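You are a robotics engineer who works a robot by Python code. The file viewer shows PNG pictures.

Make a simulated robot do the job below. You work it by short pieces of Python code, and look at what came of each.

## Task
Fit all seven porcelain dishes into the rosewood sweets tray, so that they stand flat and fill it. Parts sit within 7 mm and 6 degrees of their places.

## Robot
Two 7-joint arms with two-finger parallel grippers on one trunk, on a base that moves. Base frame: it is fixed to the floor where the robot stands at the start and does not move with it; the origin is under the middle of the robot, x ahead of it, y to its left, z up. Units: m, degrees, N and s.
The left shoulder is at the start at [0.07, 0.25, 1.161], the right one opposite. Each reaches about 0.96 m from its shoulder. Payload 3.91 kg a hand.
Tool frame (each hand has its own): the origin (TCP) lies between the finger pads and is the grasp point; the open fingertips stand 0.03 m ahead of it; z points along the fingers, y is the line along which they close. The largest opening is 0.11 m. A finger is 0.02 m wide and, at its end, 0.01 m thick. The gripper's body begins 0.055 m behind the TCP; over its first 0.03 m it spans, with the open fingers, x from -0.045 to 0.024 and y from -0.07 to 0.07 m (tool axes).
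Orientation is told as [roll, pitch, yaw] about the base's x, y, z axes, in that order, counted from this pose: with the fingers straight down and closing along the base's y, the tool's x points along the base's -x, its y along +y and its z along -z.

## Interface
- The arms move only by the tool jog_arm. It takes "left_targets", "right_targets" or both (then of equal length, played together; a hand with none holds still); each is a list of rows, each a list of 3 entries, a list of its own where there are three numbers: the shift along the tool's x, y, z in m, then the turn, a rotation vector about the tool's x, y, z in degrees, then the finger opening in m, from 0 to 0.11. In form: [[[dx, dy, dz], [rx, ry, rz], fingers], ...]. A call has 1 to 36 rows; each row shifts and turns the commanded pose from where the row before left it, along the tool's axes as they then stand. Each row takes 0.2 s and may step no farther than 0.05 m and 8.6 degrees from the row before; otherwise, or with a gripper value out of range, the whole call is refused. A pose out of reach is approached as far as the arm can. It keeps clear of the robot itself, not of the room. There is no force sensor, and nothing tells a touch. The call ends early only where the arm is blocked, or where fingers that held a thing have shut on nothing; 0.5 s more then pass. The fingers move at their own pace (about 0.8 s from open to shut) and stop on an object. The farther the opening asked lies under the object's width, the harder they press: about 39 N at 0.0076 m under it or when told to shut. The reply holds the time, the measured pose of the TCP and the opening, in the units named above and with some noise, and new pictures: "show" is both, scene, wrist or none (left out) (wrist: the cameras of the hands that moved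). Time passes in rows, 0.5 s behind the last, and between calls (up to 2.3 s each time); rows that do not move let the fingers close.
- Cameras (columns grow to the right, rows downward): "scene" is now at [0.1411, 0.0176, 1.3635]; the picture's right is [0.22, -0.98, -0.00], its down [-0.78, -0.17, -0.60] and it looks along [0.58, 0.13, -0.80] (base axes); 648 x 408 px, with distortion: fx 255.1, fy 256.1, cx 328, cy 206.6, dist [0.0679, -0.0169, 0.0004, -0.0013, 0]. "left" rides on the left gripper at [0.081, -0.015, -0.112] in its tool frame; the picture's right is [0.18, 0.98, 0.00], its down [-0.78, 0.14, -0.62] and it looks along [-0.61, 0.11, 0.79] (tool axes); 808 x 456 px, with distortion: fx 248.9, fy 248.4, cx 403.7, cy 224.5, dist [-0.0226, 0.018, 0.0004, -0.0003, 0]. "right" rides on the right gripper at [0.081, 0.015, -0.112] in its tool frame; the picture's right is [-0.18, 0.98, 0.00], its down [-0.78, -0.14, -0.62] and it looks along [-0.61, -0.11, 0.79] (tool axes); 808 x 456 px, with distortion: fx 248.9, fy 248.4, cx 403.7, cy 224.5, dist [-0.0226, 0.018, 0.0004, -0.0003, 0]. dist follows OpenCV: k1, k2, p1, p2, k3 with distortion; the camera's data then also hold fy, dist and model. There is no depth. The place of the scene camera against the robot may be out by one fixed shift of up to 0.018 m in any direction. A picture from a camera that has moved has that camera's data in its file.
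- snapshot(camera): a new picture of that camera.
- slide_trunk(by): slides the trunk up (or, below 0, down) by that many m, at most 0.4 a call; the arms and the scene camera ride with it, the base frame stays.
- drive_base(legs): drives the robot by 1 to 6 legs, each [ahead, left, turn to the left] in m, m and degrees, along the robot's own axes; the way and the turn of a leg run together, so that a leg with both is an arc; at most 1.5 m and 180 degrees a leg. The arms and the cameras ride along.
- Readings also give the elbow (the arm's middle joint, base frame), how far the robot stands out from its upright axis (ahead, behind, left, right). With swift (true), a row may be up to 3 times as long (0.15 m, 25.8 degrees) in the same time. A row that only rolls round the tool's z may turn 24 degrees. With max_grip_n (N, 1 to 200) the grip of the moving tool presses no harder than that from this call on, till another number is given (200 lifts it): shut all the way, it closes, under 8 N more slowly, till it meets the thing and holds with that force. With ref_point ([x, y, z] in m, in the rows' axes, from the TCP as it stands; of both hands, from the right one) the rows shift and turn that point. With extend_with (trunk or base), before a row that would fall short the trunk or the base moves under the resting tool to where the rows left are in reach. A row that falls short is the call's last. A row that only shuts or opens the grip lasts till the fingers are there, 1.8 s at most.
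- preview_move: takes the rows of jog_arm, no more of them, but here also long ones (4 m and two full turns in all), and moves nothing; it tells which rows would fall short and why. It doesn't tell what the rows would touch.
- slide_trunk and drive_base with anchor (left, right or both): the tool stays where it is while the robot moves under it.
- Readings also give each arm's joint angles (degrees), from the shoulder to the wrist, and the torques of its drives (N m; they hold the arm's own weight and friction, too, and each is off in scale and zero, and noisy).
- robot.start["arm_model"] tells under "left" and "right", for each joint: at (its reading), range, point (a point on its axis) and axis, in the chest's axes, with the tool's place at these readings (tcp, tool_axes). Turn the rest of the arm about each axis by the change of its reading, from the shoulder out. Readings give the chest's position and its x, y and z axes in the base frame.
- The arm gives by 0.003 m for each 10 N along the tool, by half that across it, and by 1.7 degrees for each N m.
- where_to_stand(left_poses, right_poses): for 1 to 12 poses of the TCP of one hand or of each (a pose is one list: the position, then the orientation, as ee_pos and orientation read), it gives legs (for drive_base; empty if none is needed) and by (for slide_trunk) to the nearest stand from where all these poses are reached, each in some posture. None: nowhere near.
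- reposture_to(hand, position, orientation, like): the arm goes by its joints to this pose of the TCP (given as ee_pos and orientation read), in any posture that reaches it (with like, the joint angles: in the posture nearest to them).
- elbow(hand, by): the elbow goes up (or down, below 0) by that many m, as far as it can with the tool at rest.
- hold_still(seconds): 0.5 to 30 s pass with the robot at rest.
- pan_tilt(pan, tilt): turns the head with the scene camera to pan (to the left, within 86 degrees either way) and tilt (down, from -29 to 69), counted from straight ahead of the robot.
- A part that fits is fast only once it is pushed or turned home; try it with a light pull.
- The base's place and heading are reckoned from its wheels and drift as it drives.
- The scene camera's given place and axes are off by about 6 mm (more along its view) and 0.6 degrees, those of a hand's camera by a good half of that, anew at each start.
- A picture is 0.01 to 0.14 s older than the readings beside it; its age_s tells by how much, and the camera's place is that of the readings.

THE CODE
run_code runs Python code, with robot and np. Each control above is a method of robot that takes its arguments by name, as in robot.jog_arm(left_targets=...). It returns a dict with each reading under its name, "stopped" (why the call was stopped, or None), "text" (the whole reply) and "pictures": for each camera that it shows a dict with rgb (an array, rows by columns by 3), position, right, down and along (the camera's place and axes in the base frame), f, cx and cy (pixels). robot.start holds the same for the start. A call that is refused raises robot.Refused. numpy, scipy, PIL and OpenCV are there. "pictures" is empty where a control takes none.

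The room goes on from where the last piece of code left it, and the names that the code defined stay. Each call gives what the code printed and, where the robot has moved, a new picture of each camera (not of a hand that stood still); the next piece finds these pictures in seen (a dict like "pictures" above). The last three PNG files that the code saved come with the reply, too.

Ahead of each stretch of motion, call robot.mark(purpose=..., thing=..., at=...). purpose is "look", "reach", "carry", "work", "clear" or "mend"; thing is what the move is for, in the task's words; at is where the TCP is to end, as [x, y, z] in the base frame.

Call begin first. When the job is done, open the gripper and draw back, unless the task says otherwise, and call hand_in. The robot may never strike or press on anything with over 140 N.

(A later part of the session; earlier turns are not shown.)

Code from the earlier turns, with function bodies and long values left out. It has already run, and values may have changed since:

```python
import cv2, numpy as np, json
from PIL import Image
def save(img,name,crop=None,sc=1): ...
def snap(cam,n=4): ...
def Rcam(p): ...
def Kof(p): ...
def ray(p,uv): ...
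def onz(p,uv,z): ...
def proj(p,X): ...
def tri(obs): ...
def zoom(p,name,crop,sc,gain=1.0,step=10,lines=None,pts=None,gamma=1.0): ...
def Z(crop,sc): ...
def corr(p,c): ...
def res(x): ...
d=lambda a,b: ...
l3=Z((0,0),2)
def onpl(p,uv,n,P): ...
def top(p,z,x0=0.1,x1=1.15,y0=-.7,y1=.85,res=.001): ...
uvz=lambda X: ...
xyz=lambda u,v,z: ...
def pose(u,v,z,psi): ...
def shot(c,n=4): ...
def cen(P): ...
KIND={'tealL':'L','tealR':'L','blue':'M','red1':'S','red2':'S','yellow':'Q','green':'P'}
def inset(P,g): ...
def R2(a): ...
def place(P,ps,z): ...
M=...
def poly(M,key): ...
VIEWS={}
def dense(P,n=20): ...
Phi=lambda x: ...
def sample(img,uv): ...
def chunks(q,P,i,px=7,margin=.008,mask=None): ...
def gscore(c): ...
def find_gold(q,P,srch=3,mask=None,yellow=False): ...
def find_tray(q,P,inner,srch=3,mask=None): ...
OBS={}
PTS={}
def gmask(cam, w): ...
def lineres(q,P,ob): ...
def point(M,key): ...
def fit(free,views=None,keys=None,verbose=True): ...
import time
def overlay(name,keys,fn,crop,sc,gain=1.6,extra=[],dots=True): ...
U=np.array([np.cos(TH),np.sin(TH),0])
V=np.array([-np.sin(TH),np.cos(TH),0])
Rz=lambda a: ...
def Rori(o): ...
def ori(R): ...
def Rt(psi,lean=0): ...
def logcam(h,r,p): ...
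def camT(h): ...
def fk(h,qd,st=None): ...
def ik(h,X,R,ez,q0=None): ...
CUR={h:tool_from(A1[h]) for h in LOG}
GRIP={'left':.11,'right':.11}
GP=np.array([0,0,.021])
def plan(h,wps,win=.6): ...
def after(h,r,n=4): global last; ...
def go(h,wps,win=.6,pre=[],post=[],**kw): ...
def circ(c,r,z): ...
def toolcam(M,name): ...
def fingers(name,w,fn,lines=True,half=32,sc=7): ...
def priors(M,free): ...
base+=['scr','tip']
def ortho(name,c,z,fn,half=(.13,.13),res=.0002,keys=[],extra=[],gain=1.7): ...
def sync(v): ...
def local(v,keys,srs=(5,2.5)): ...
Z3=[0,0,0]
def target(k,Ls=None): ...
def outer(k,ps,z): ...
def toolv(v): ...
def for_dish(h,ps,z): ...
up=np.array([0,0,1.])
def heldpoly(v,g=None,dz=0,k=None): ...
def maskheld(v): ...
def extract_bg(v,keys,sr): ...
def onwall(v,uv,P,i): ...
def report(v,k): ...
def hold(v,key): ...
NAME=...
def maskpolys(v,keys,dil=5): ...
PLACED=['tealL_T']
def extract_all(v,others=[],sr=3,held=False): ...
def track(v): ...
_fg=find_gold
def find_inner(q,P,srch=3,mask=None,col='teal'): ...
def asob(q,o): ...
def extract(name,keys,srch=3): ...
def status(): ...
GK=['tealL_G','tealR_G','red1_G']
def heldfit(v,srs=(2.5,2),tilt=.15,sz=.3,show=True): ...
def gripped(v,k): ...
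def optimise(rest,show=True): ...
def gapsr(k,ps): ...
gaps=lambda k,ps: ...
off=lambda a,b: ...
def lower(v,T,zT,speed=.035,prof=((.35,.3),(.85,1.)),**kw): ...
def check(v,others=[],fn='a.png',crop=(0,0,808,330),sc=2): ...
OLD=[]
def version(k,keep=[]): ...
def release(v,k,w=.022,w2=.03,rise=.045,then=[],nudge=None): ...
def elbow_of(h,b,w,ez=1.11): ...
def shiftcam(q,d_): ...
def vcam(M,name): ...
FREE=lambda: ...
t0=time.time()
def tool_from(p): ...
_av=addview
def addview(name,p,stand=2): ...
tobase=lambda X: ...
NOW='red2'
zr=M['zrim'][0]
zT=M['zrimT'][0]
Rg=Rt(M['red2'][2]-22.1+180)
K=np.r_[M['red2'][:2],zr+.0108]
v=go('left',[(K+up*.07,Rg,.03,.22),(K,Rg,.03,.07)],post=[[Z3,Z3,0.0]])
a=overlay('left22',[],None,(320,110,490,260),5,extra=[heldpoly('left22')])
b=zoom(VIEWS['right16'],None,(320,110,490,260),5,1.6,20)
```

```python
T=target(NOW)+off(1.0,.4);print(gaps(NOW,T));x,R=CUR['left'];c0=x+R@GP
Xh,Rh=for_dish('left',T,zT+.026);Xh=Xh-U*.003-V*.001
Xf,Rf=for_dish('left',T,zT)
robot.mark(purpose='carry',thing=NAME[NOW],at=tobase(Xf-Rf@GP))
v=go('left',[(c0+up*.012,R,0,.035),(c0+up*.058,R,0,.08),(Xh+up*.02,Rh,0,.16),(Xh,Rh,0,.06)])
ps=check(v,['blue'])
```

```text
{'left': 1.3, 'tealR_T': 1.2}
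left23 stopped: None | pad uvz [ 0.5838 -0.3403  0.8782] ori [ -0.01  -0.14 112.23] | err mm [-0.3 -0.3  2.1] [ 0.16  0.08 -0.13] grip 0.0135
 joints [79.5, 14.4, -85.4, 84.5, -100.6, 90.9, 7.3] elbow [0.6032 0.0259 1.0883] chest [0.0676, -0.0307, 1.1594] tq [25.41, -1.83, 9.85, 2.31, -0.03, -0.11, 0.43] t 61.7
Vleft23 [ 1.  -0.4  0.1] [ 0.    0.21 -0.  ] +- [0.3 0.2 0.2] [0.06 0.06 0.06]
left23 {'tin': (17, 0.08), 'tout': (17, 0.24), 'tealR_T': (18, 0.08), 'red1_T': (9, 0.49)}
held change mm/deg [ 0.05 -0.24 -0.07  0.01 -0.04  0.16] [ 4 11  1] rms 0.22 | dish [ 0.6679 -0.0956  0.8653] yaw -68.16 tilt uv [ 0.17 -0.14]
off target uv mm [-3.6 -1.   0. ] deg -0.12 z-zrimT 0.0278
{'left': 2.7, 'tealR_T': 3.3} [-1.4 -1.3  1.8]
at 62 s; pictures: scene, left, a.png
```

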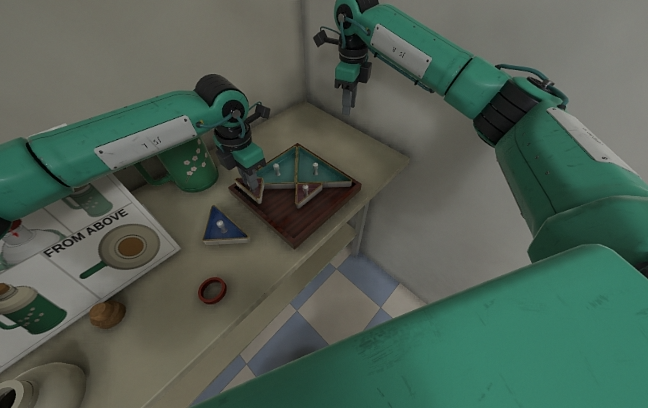

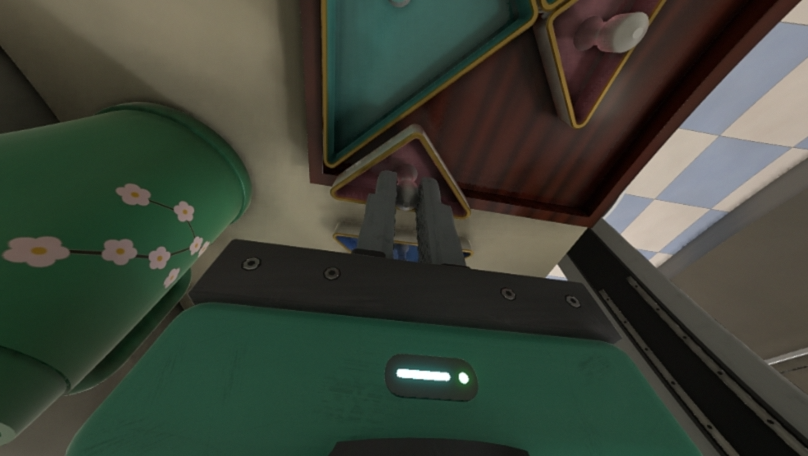

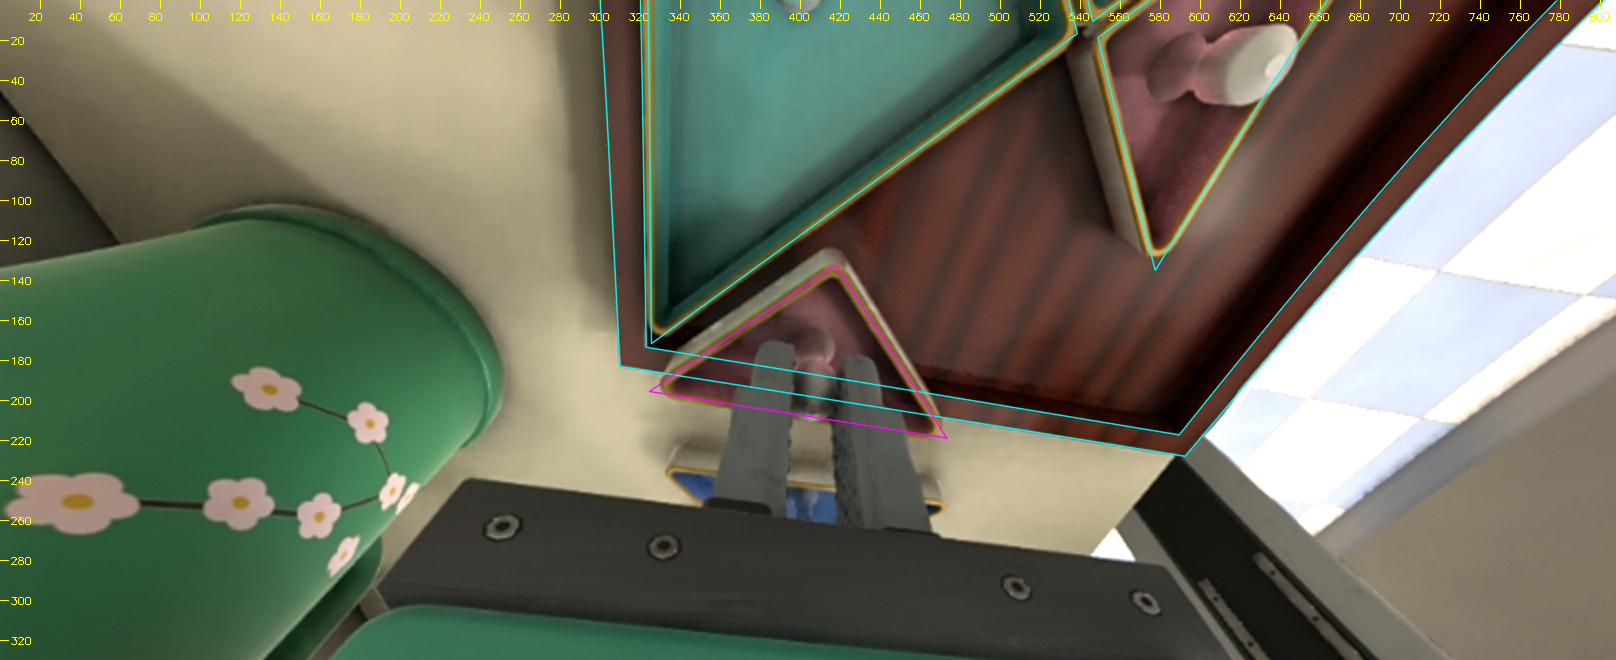

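```python
v=lower('left23',T+off(0,-.2),zT-.0002,prof=((.55,.35),(.88,1.)))
ps=check(v,[],crop=(260,0,680,270),sc=4)
```

```text
correct uv mm [4.6 1.2 0. ] deg 0.12 dz -0.028
left24 stopped: None | pad uvz [ 0.5894 -0.3374  0.8503] ori [ -0.    -0.01 112.32] | err mm [-0.   1.7  2.3] [ 0.03  0.03 -0.16] grip 0.0135
 joints [77.5, 14.6, -86.7, 83.1, -102.3, 88.6, 6.0] elbow [0.6031 0.0277 1.0784] chest [0.0675, -0.0307, 1.1594] tq [24.94, -1.59, 9.14, 2.28, -0.06, -0.1, 0.36] t 63.2
Vleft24 [ 0.6 -1.6  0.3] [-0.06  0.15 -0.05] +- [0.2 0.2 0.2] [0.06 0.06 0.06]
left24 {'tin': (17, 0.07), 'tout': (18, 0.17), 'tealR_T': (19, 0.08), 'red1_T': (9, 0.77)}
held change mm/deg [-0.07 -0.23 -0.07  0.01 -0.03  0.22] [ 4 11  1] rms 0.19 | dish [ 0.6727 -0.091   0.8367] yaw -68.13 tilt uv [ 0.11 -0.06]
off target uv mm [2.6 1.4 0. ] deg -0.09 z-zrimT -0.0008
{'far': 6.4, 'left': 0.2, 'tealR_T': 0.7} [-0.3  0.4  1.1]
at 63 s; pictures: scene, left, a.png
```

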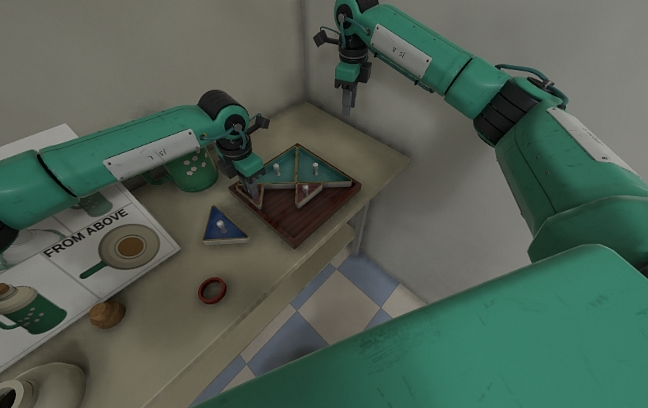

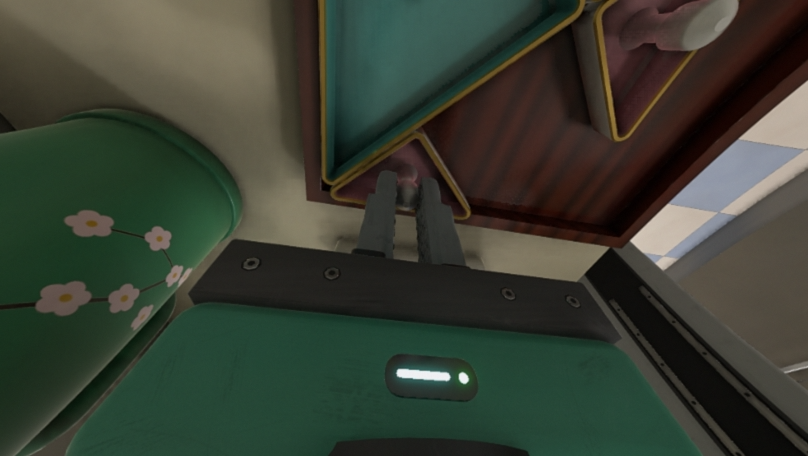

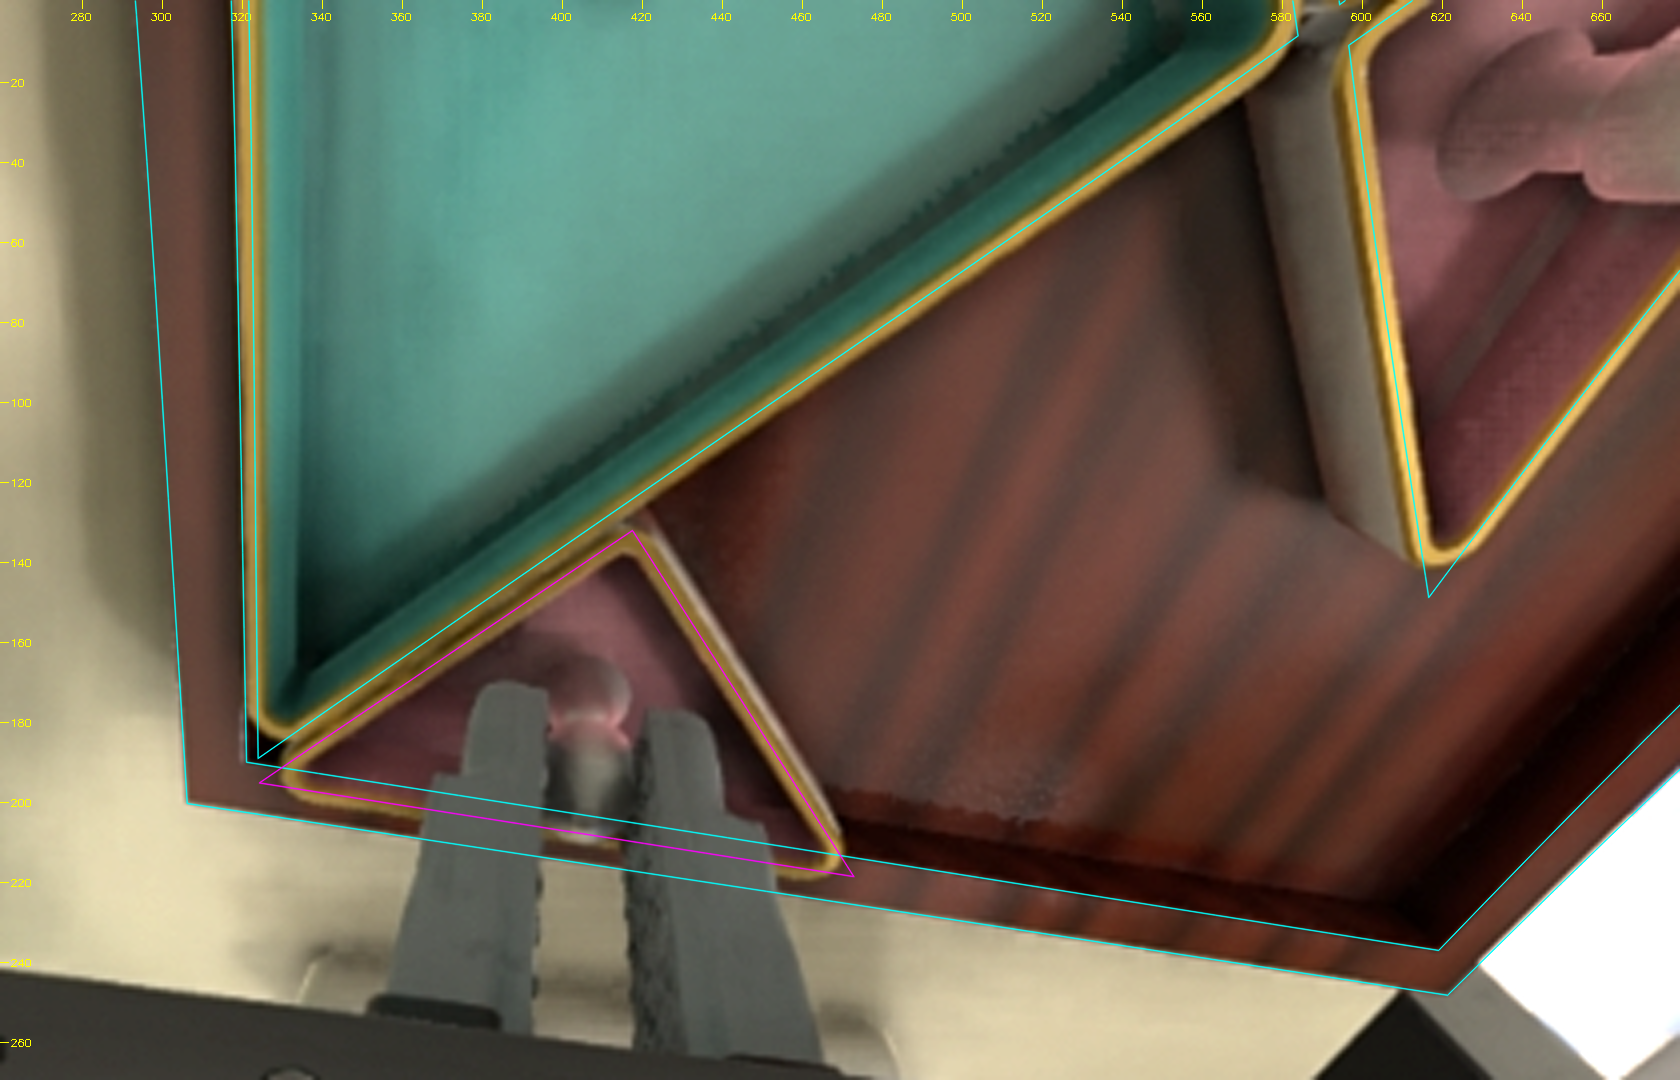

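```python
_mark=robot.mark
def release(v,k,w=.022,w2=.03,rise=.045,then=[],nudge=None,dirn=None):
    h=VIEWS[v]['cam'];ps,z=heldfit(v,show=False);M[k+'_T']=ps.copy()
    x,R=CUR[h];pre=[]
    if nudge is not None: pre=[[(R.T@nudge).tolist(),Z3,0.0]];x=x+nudge;CUR[h]=(x,R)
    pre.append([Z3,Z3,w]);GRIP[h]=w
    wps=[(x+R@GP+up*rise,R,w2,.09)]+then
    robot.mark(purpose='clear',thing=NAME[k],at=tobase(wps[-1][0]-wps[-1][1]@GP))
    PLACED.append(k+'_T')
    return go(h,wps,win=.5 if then else .4,pre=pre)
v=release('left24','red2')
extract_all(v,[],3);fit(['V'+v,'red2_T'],[v],verbose=2);status()
overlay(v,['tin','tout']+PLACED,'b.png',(260,0,680,270),4,dots=False)
NOW='green';Rg=Rt(40);K=np.r_[M['green'][:2]+[.001,0],zr+.004]
robot.mark(purpose='reach',thing=NAME[NOW],at=tobase(K-Rg@GP))
v=go('left',[(xyz(.515,.0,.93),Rt(62),.03,.22),(xyz(.502,.22,.925),Rt(46),.03,.22),(K+up*.07,Rg,.03,.18),(K,Rg,.03,.07)],post=[[Z3,Z3,0.0]])
gripped(v,NOW)
overlay(v,['yellow'],'a.png',(0,0,808,330),2,extra=[heldpoly(v)]);
```

```text
left25 stopped: None | pad uvz [ 0.5889 -0.3385  0.8929] ori [  0.07  -0.25 112.34] | err mm [-0.   0.4 -0.2] [ 0.23  0.18 -0.14] grip 0.0287
 joints [80.6, 14.8, -84.7, 84.5, -99.4, 92.0, 6.8] elbow [0.6079 0.0267 1.0972] chest [0.0675, -0.0307, 1.1594] tq [25.66, -2.7, 9.18, 2.57, 0.07, 0.04, 0.36] t 64.9
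Vleft25 [1.3 0.2 0.3] [-0.04  0.18 -0.02] +- [0.3 0.3 0.2] [0.07 0.06 0.06]
red2_T [  0.6728  -0.0908 -68.1794] +- [0.0002 0.0002 0.379 ]
left25 {'tin': (13, 0.22), 'tout': (10, 0.12), 'tealR_T': (14, 0.09), 'red1_T': (9, 0.26), 'red2_T': (19, 0.08)}
tealL_T off uv mm [-0.5  0.3] deg -0.17 {'right': 1.6, 'tealR_T': 0.9, 'red1_T': 0.9}
tealR_T off uv mm [-1.2 -0.4] deg 0.04 {'far': 2.8, 'tealL_T': 0.9, 'red1_T': 1.2, 'red2_T': 0.7}
red1_T off uv mm [ 0.4 -0.7] deg -0.08 {'tealL_T': 0.9, 'tealR_T': 1.2}
red2_T off uv mm [2.8 1.5] deg -0.14 {'far': 6.3, 'left': 0.1, 'tealR_T': 0.7}
left26 stopped: None | pad uvz [0.4901 0.3146 0.8294] ori [ 0.   -0.17 62.25] | err mm [-0.8  2.8  3. ] [ 0.15 -0.08  0.15] grip 0.0141
 joints [73.6, 118.9, -103.8, 134.5, -105.1, 64.4, -94.3] elbow [0.2487 0.5345 1.2065] chest [0.0667, -0.0288, 1.1609] tq [-1.64, 3.85, 6.24, 2.63, 0.16, -0.06, 0.45] t 71.1
green_G [  0.3361   0.4731 -12.9508] 35 [12 11  1 11] rms 0.42
held [ 0.0023 -0.0015  0.028 ]
held change mm/deg [ 0.42  0.75 -1.13 -0.04 -0.19  0.61] [12 11  4 10] rms 0.16 | dish [0.3352 0.4731 0.8236] yaw -13.56 tilt uv [-0.12 -0.15]
at 71 s; pictures: scene, left, b.png, a.png
```

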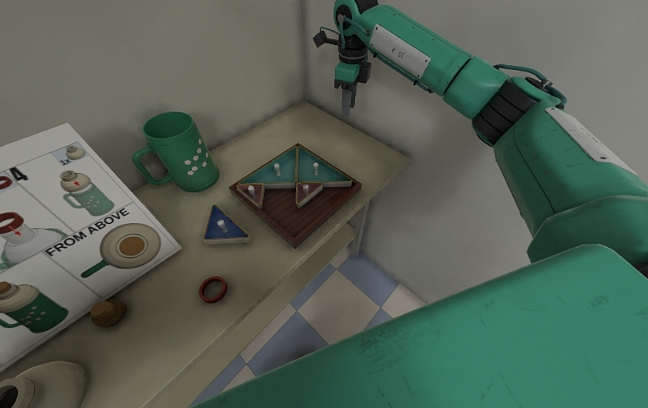

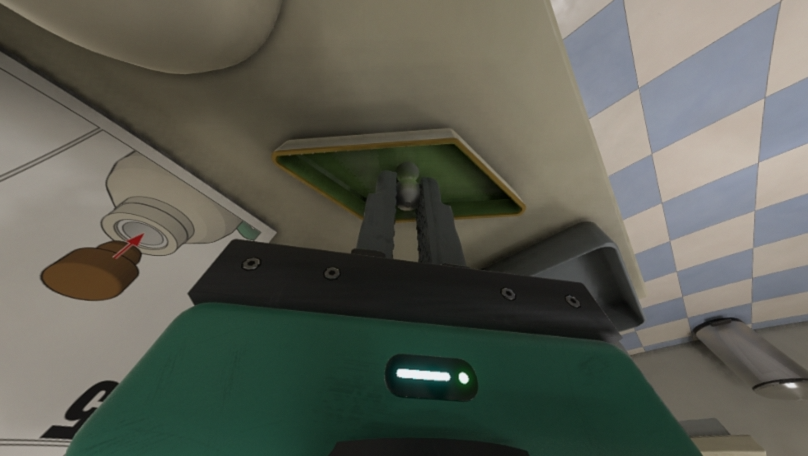

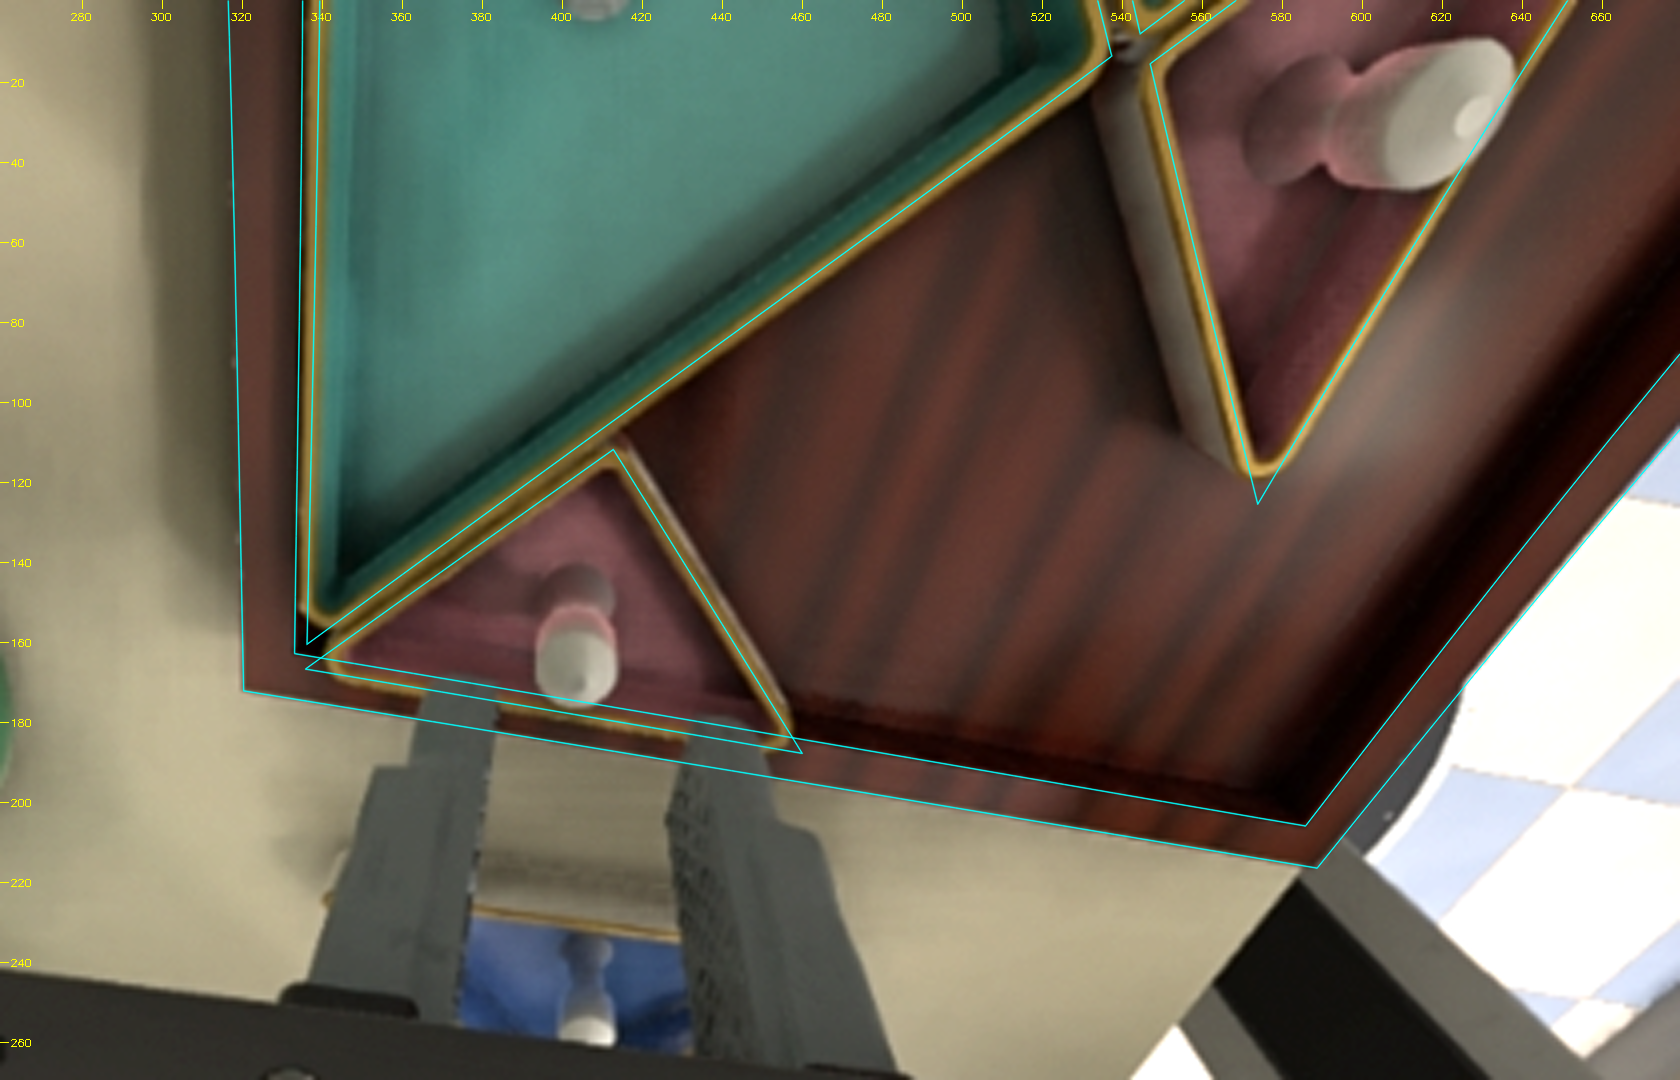

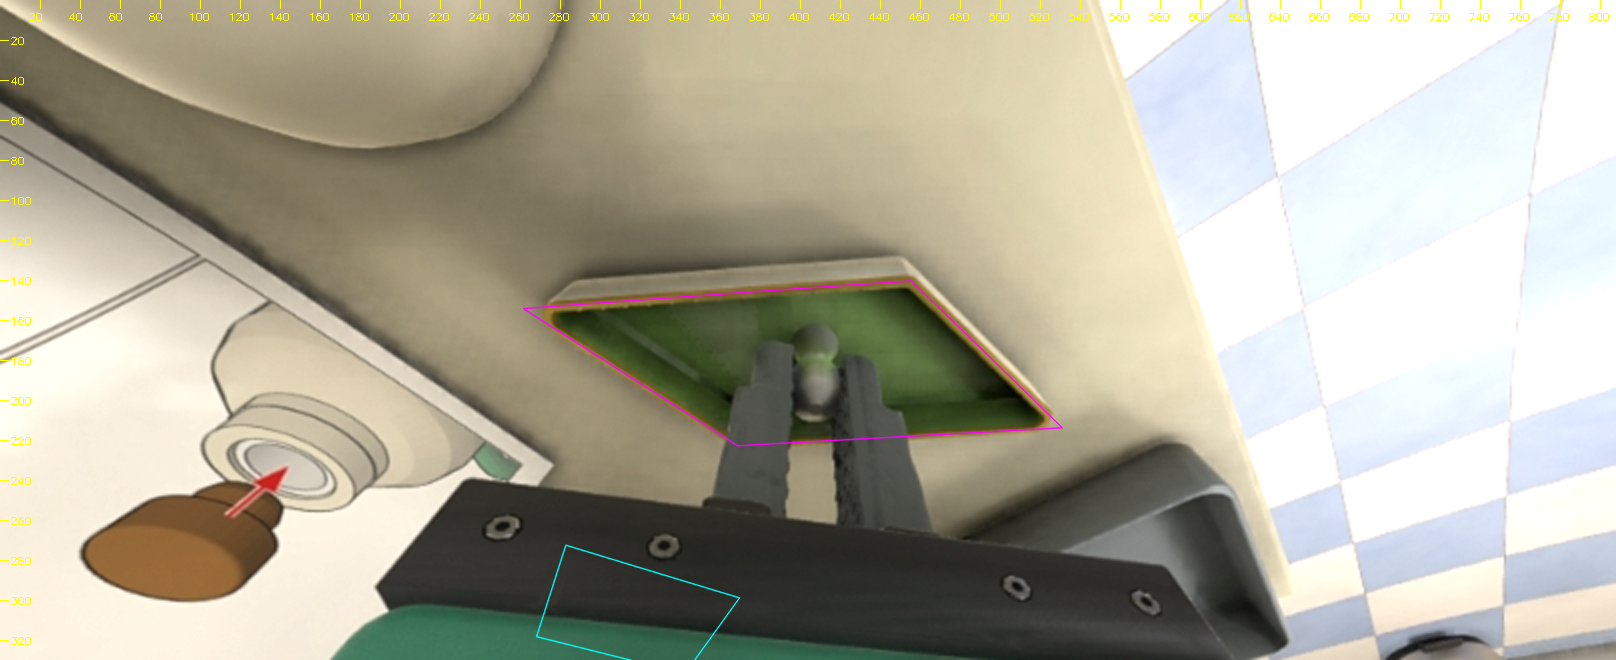

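```python
def gripped(v,k,others=[]):
    key=k+'_G';M[key]=M.get(key,M[k]).copy()
    for sr in(5,3,2):
        q=vcam(M,v);P=poly(M,key)
        OBS[v,key]=asob(q,_fg(q,P,sr,q['mask'],True) if k=='yellow' else find_inner(q,P,sr,q['mask'],k[:4]));extract(v,others,sr)
        fit([key,'V'+v],[v],verbose=2*(sr==2))
    hold(v,key);heldfit(v)
    if key not in GK: GK.append(key)
gripped('left26',NOW)
t0=time.time();fit(FREE(),verbose=0);print(time.time()-t0,M['Cleft'][:3]*1e3,np.degrees(M['Cleft'][3:]),M['drift2'],M['zrim'],M['zrimT'],M['L'],M['g'],M['tin']);status()
gripped('left26',NOW);print([(vv,track(vv)) for vv in ['left22','left23','left24','left25','left26']])
zr=M['zrim'][0];zT=M['zrimT'][0]
PL=optimise(['green','yellow','blue'])
print('card BL',uvz(onz(vcam(M,'left26'),l3(554,467),.803)))
```

```text
green_G [  0.3351   0.473  -13.6035] +- [0.0008 0.0008 0.1263]
Vleft26 [ 0.  -0.8  1. ] [ 0.03 -0.01 -0.01] +- [0.8 0.7 0.5] [0.08 0.08 0.08]
left26 {'green_G': (37, 0.13)}
held [ 0.0028 -0.0008  0.0266]
held change mm/deg [ 0.02  0.   -0.07 -0.03 -0.08 -0.01] [12 11  4 10] rms 0.15 | dish [0.3351 0.4729 0.8225] yaw -13.6 tilt uv [-0.04 -0.08]
35.41358304023743 [-1.2256  0.3968  5.6704] [-0.0351 -0.1489  0.0418] [-0.0012 -0.0031  0.9267] [0.8225] [0.8377] [0.2331] [0.0026] [0.2341]
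tealL_T off uv mm [-0.5  0.4] deg -0.15 {'right': 1.7, 'tealR_T': 0.9, 'red1_T': 0.9}
tealR_T off uv mm [-1.4 -0.5] deg 0.04 {'far': 2.9, 'tealL_T': 0.9, 'red1_T': 1.2, 'red2_T': 0.8}
red1_T off uv mm [ 0.3 -0.6] deg 0.0 {'tealL_T': 0.9, 'tealR_T': 1.2}
red2_T off uv mm [2.6 1.5] deg -0.08 {'far': 6.3, 'left': 0.1, 'tealR_T': 0.8}
green_G [  0.3334   0.4721 -13.5112] +- [0.0008 0.0008 0.126 ]
Vleft26 [ 0.  -0.6  0.8] [ 0.02 -0.01 -0.  ] +- [0.8 0.7 0.5] [0.08 0.08 0.08]
left26 {'green_G': (37, 0.13)}
held [ 0.003  -0.0002  0.0269]
held change mm/deg [ 0.01  0.   -0.05 -0.03 -0.07 -0.01] [12 11  4 10] rms 0.15 | dish [0.3333 0.4721 0.8225] yaw -13.5 tilt uv [-0.04 -0.07]
[('left22', array([-2.8, -0.6,  1.9])), ('left23', array([-1.3, -1.2,  2.1])), ('left24', array([-0.2,  0.6,  1.5])), ('left25', array([-1.4,  0. ,  0.1])), ('left26', array([-2. ,  1.9,  2. ]))]
plan green [0.5 1.1] {'near': 2.1, 'tealL_T': 1.8, 'red1_T': 2.1, 'blue_T': 1.8}
plan yellow [0.6 0.9] {'left': 2.8, 'tealL_T': 3.3, 'tealR_T': 1.9, 'red1_T': 3.5, 'red2_T': 4.0, 'blue_T': 2.0}
plan blue [ 0. -0.] {'near': 1.6, 'left': 1.6, 'green_T': 1.8, 'yellow_T': 2.0}
card BL [0.6026 0.2868 0.803 ]
at 71 s; pictures: none, as the robot has not moved
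```

```python
T=target(NOW)+off(.5,0);print(gaps(NOW,T));x,R=CUR['left'];c0=x+R@GP
Xh,Rh=for_dish('left',T,zT+.025);Xh=Xh+V*.003+U*.001
Xf,Rf=for_dish('left',T,zT)
robot.mark(purpose='carry',thing=NAME[NOW],at=tobase(Xf-Rf@GP))
wps=[(c0+up*.012,R,0,.04),(c0+up*.09,R,0,.11),(xyz(.508,.10,.92),Rz(-16)@R,0,.19),(xyz(.50,-.05,.91),Rz(-27)@R,0,.2),(Xh+up*.028,Rh,0,.2),(Xh,Rh,0,.06)]
print(len(plan('left',wps)[0]))
v=go('left',wps)
ps=check(v,['blue'])
```

```text
{'near': 2.1, 'tealL_T': 1.0, 'red1_T': 2.0}
38
Traceback (most recent call last):
  File "code54", line 8, in <module>
    v=go('left',wps)
  File "code14", line 33, in go
    pv=robot.preview_move(**{h+'_targets':rows})
Refused: the rows must be a list of 1 to 36 entries
at 71 s; pictures: none, as the robot has not moved
```

```python
wps=[(c0+up*.010,R,0,.045),(c0+up*.088,R,0,.13),(xyz(.508,.10,.92),Rz(-16)@R,0,.21),(xyz(.50,-.05,.91),Rz(-27)@R,0,.22),(Xh+up*.028,Rh,0,.22),(Xh,Rh,0,.07)]
print(len(plan('left',wps)[0]))
v=go('left',wps)
ps=check(v,['blue'])
```

```text
36
left27 stopped: None | pad uvz [ 0.4369 -0.4601  0.8716] ori [  -0.2    -0.26 -172.1 ] | err mm [-2.2  0.1  3. ] [0.14 0.2  0.14] grip 0.0141
 joints [74.3, -7.4, -81.9, 75.0, -107.7, 95.5, 93.6] elbow [ 0.5279 -0.1054  1.0566] chest [0.0677, -0.0308, 1.1599] tq [24.12, -5.46, 9.53, 3.1, 0.16, 0.14, 0.34] t 79.2
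Vleft27 [-1.  -0.2  0.2] [0.06 0.07 0.18] +- [0.2 0.2 0.1] [0.06 0.05 0.04]
left27 {'tin': (13, 0.06), 'tout': (22, 0.17), 'blue': (21, 0.6), 'tealL_T': (24, 0.3), 'red1_T': (36, 0.23)}
held change mm/deg [-0.14 -0.14  0.14  0.01  0.01  0.03] [ 6 11  4  9] rms 0.16 | dish [ 0.5806 -0.2604  0.8651] yaw 111.95 tilt uv [-0.01 -0.05]
off target uv mm [-0.5  4.9  0. ] deg 0.01 z-zrimT 0.0275
{'near': 1.1, 'tealL_T': 5.1, 'red1_T': 3.0} [-2.3  0.9  2.6]
at 79 s; pictures: scene, left, a.png
```

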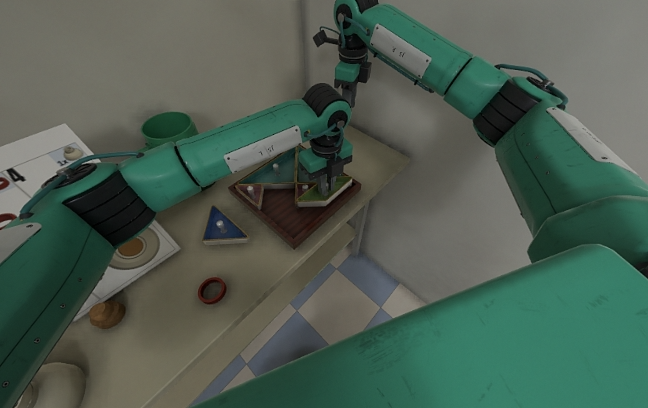

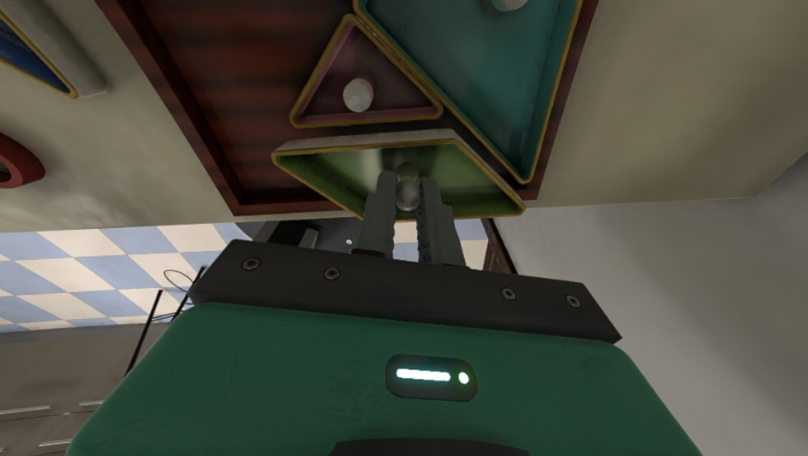

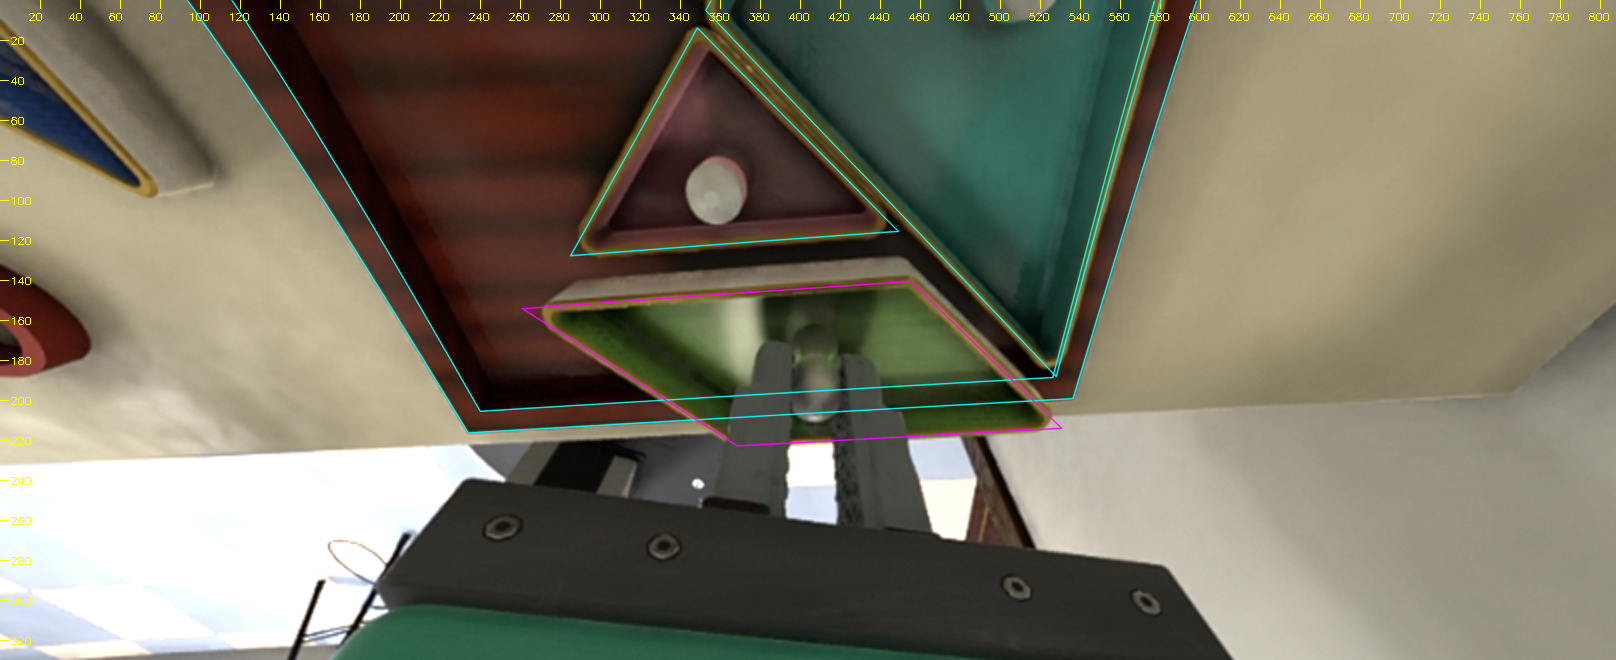

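```python
def lower2(v,pts_,T,speed=.035):
    """pts_: (rim height over its final one, offset from T along u, along v in mm)"""
    h=VIEWS[v]['cam'];ps,z=heldfit(v,show=False);x,R=CUR[h];c0=x+R@GP
    da=(T[2]-ps[2]+45)%90-45;Rn=Rz(da)@R
    return go(h,[(c0+np.r_[(T+off(a,b))[:2]-ps[:2],zT+dz-z],Rn,0,speed*(.6 if i==len(pts_)-1 or dz>.02 else 1)) for i,(dz,a,b) in enumerate(pts_)],win=.4)
def report(v,k):
    ps,z=heldfit(v);T=target(k);print('off target uv mm',(uvz(np.r_[ps[:2]-T[:2],0])*1000).round(1),'deg',round((ps[2]-T[2]+45)%90-45,2),'z-zrimT',round(z-M['zrimT'][0],4));return ps
v=lower2('left27',[(.019,0,3.8),(.003,0,.5),(0,0,.4)],T)
ps=check(v,[],crop=(190,0,610,270),sc=4)
```

```text
left28 stopped: None | pad uvz [ 0.4385 -0.466   0.8456] ori [  -0.07   -0.16 -172.1 ] | err mm [-1.1 -1.   4.5] [0.02 0.08 0.16] grip 0.0141
 joints [72.7, -8.3, -83.6, 72.3, -109.2, 93.0, 92.2] elbow [ 0.5219 -0.1124  1.0437] chest [0.0673, -0.0305, 1.16] tq [22.71, -6.32, 7.47, 3.38, 0.28, 0.0, 0.37] t 80.7
Vleft28 [-1.3 -1.1  0.7] [0.08 0.08 0.04] +- [0.1 0.2 0.1] [0.06 0.05 0.06]
left28 {'tin': (15, 0.09), 'tout': (18, 0.07), 'tealL_T': (6, 0.32), 'red1_T': (24, 0.14)}
held change mm/deg [-0.21  0.    0.03  0.   -0.02  0.16] [ 7 11  4 10] rms 0.18 | dish [ 0.5847 -0.2649  0.8383] yaw 111.93 tilt uv [-0.06  0.02]
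off target uv mm [ 1.6 -0.9  0. ] deg -0.01 z-zrimT 0.0006
{'near': 3.2, 'tealL_T': -0.4, 'red1_T': 0.9} [-0.8  0.2  3.1]
at 81 s; pictures: scene, left, a.png
```

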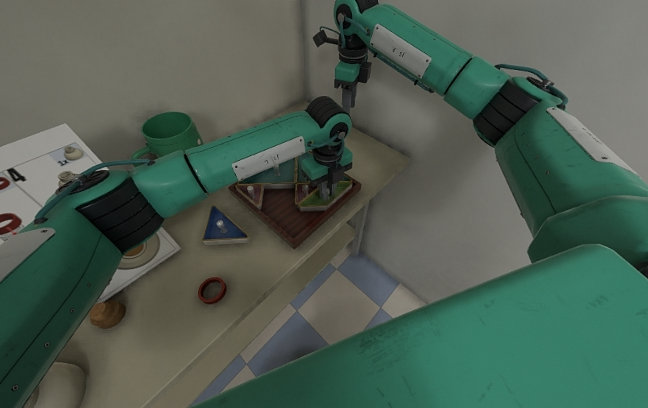

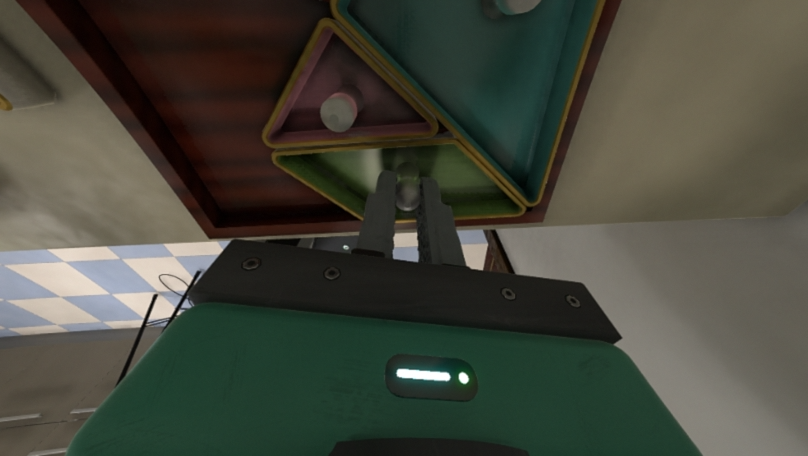

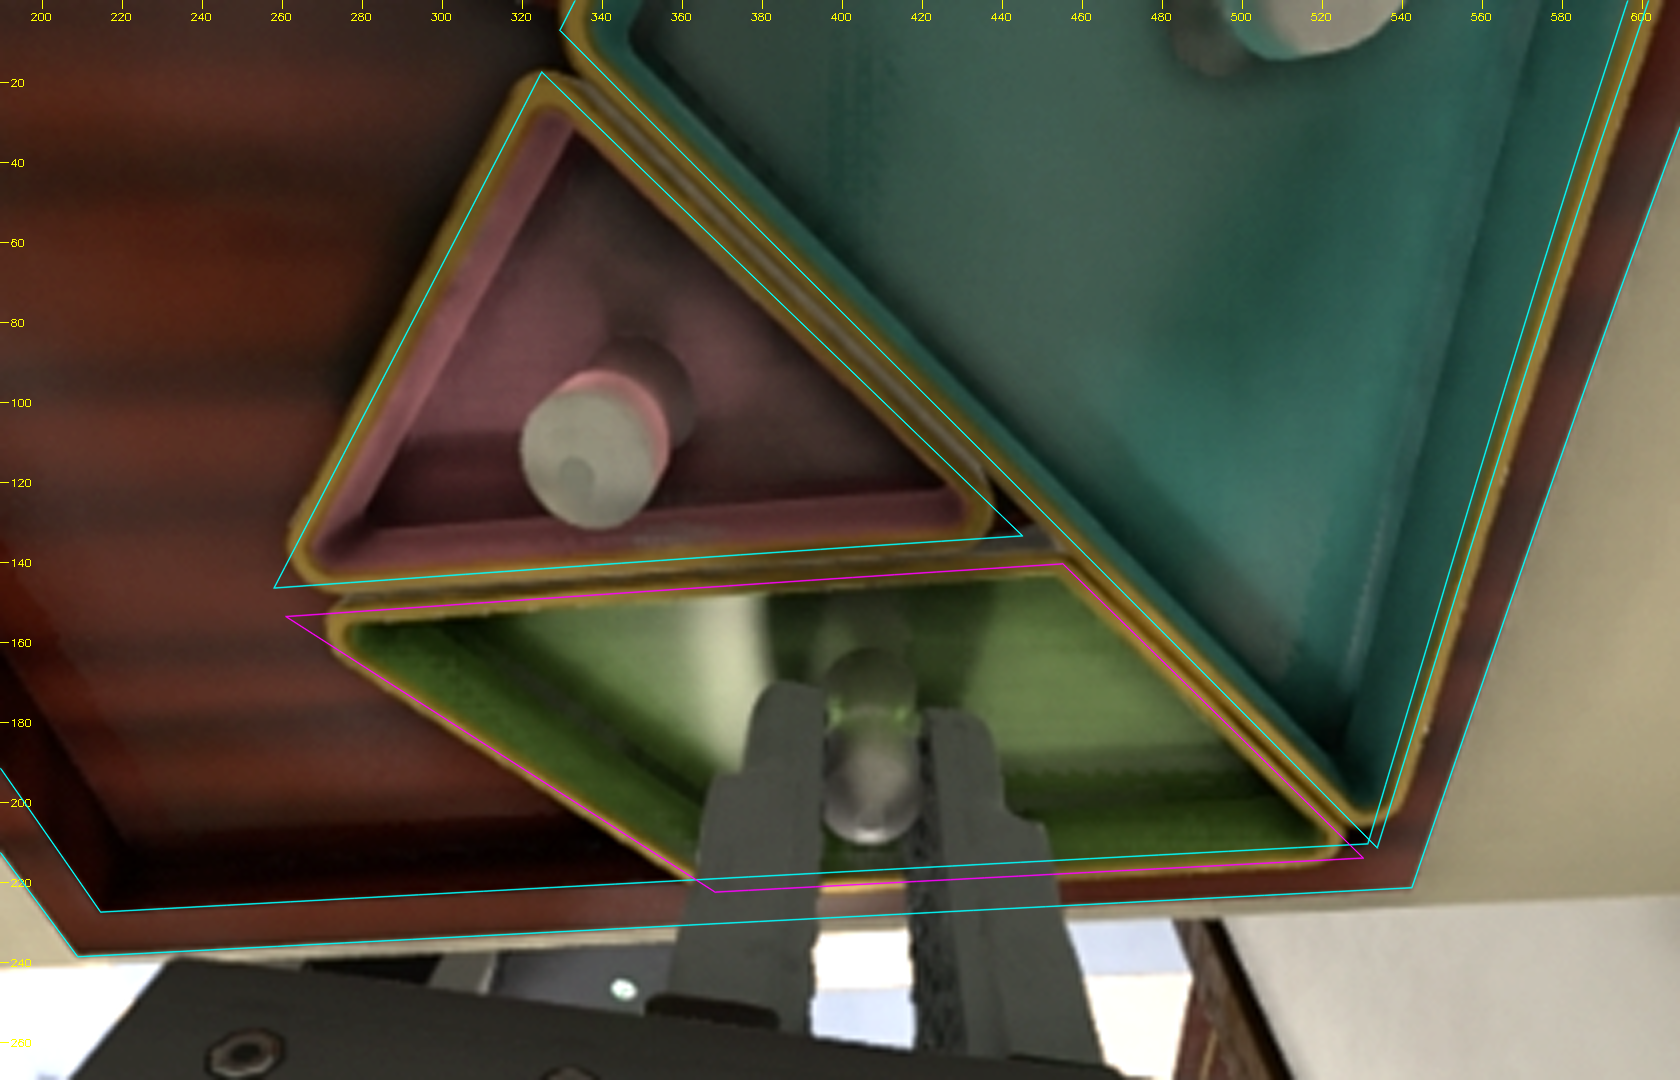

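```python
v=release('left28','green',w=.026,nudge=up*.0008)
version('tealL_T',['left28'])
extract_all(v,[],3);fit(['V'+v,'Vleft28','green_T','tealL_T'],[v,'left28'],verbose=2);status()
overlay(v,['tin','tout']+PLACED,'b.png',(190,0,610,270),4,dots=False)
NOW='yellow';Rg=Rt(-5,16);K=np.r_[M['yellow'][:2]+[.002,-.001],zr+.0075]+Rg[:,2]*.006
print(ik('left',np.array(tobase(K-Rg@GP)),Rg,1.15,[70,110,-100,120,-105,70,-130]))
robot.mark(purpose='reach',thing=NAME[NOW],at=tobase(K-Rg@GP))
wps=[(xyz(.515,-.08,.94),Rt(85,2),.036,.22),(xyz(.535,.20,.94),Rt(28,10),.036,.22),(K-Rg[:,2]*.10-U*.015,Rg,.036,.18),(K-Rg[:,2]*.05,Rg,.036,.08)]
print(len(plan('left',wps)[0]))
v=go('left',wps)
overlay(v,['yellow'],'a.png',(0,0,808,456),2,gain=1.2);
```

```text
left29 stopped: None | pad uvz [ 0.4374 -0.4635  0.8906] ori [  -0.23   -0.22 -172.19] | err mm [-3.   0.8  3.6] [0.17 0.16 0.06] grip 0.0292
 joints [76.0, -8.0, -81.1, 74.4, -106.4, 96.6, 93.5] elbow [ 0.5299 -0.1111  1.0664] chest [0.0677, -0.031, 1.1599] tq [23.73, -4.31, 8.71, 3.62, 0.13, 0.15, 0.42] t 82.6
Vleft29 [-0.2 -1.8  0.5] [0.07 0.05 0.01] +- [0.2 0.2 0.1] [0.06 0.05 0.05]
Vleft28 [-1.2 -1.2  0.7] [0.08 0.07 0.03] +- [0.1 0.2 0.1] [0.06 0.05 0.06]
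green_T [  0.5843  -0.2645 111.9543] +- [0.0002 0.0004 0.147 ]
tealL_T [  0.6818  -0.2769 112.0659] +- [0.0001 0.0002 0.1138]
left29 {'tin': (15, 0.05), 'tout': (29, 0.02), 'tealL_T': (24, 0.05), 'red1_T': (35, 0.09), 'green_T': (18, 0.09)}
left28 {'tin': (15, 0.1), 'tout': (18, 0.06), 'tealL_T': (6, 0.1), 'red1_T': (24, 0.16)}
tealL_T off uv mm [-0.2  0.3] deg 0.13 {'right': 1.7, 'tealR_T': 0.8, 'red1_T': 1.1, 'green_T': 0.7}
tealR_T off uv mm [-1.4 -0.5] deg 0.04 {'far': 2.9, 'tealL_T': 0.8, 'red1_T': 1.2, 'red2_T': 0.8}
red1_T off uv mm [ 0.3 -0.6] deg 0.0 {'tealL_T': 1.1, 'tealR_T': 1.2, 'green_T': 1.1}
red2_T off uv mm [2.6 1.5] deg -0.08 {'far': 6.3, 'left': 0.1, 'tealR_T': 0.8}
green_T off uv mm [ 1.4 -0.4] deg 0.02 {'near': 3.0, 'tealL_T': 0.7, 'red1_T': 1.1}
(array([  91.,  112., -112.,  115., -109.,   57., -148.]), array([0.29 , 0.531, 1.15 ]), np.float64(0.0))
28
left30 stopped: None | pad uvz [0.6252 0.3608 0.8705] ori [  0.08 -16.    17.24] | err mm [-3.5 -0.3 -1.7] [0.07 0.02 0.16] grip 0.0348
 joints [71.6, 115.7, -92.6, 120.3, -101.9, 55.3, -148.4] elbow [0.271  0.5317 1.2096] chest [0.066, -0.0267, 1.1594] tq [-0.29, 5.3, 8.54, 1.06, -0.04, -0.15, 0.42] t 89.2
at 89 s; pictures: scene, left, b.png, a.png
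```

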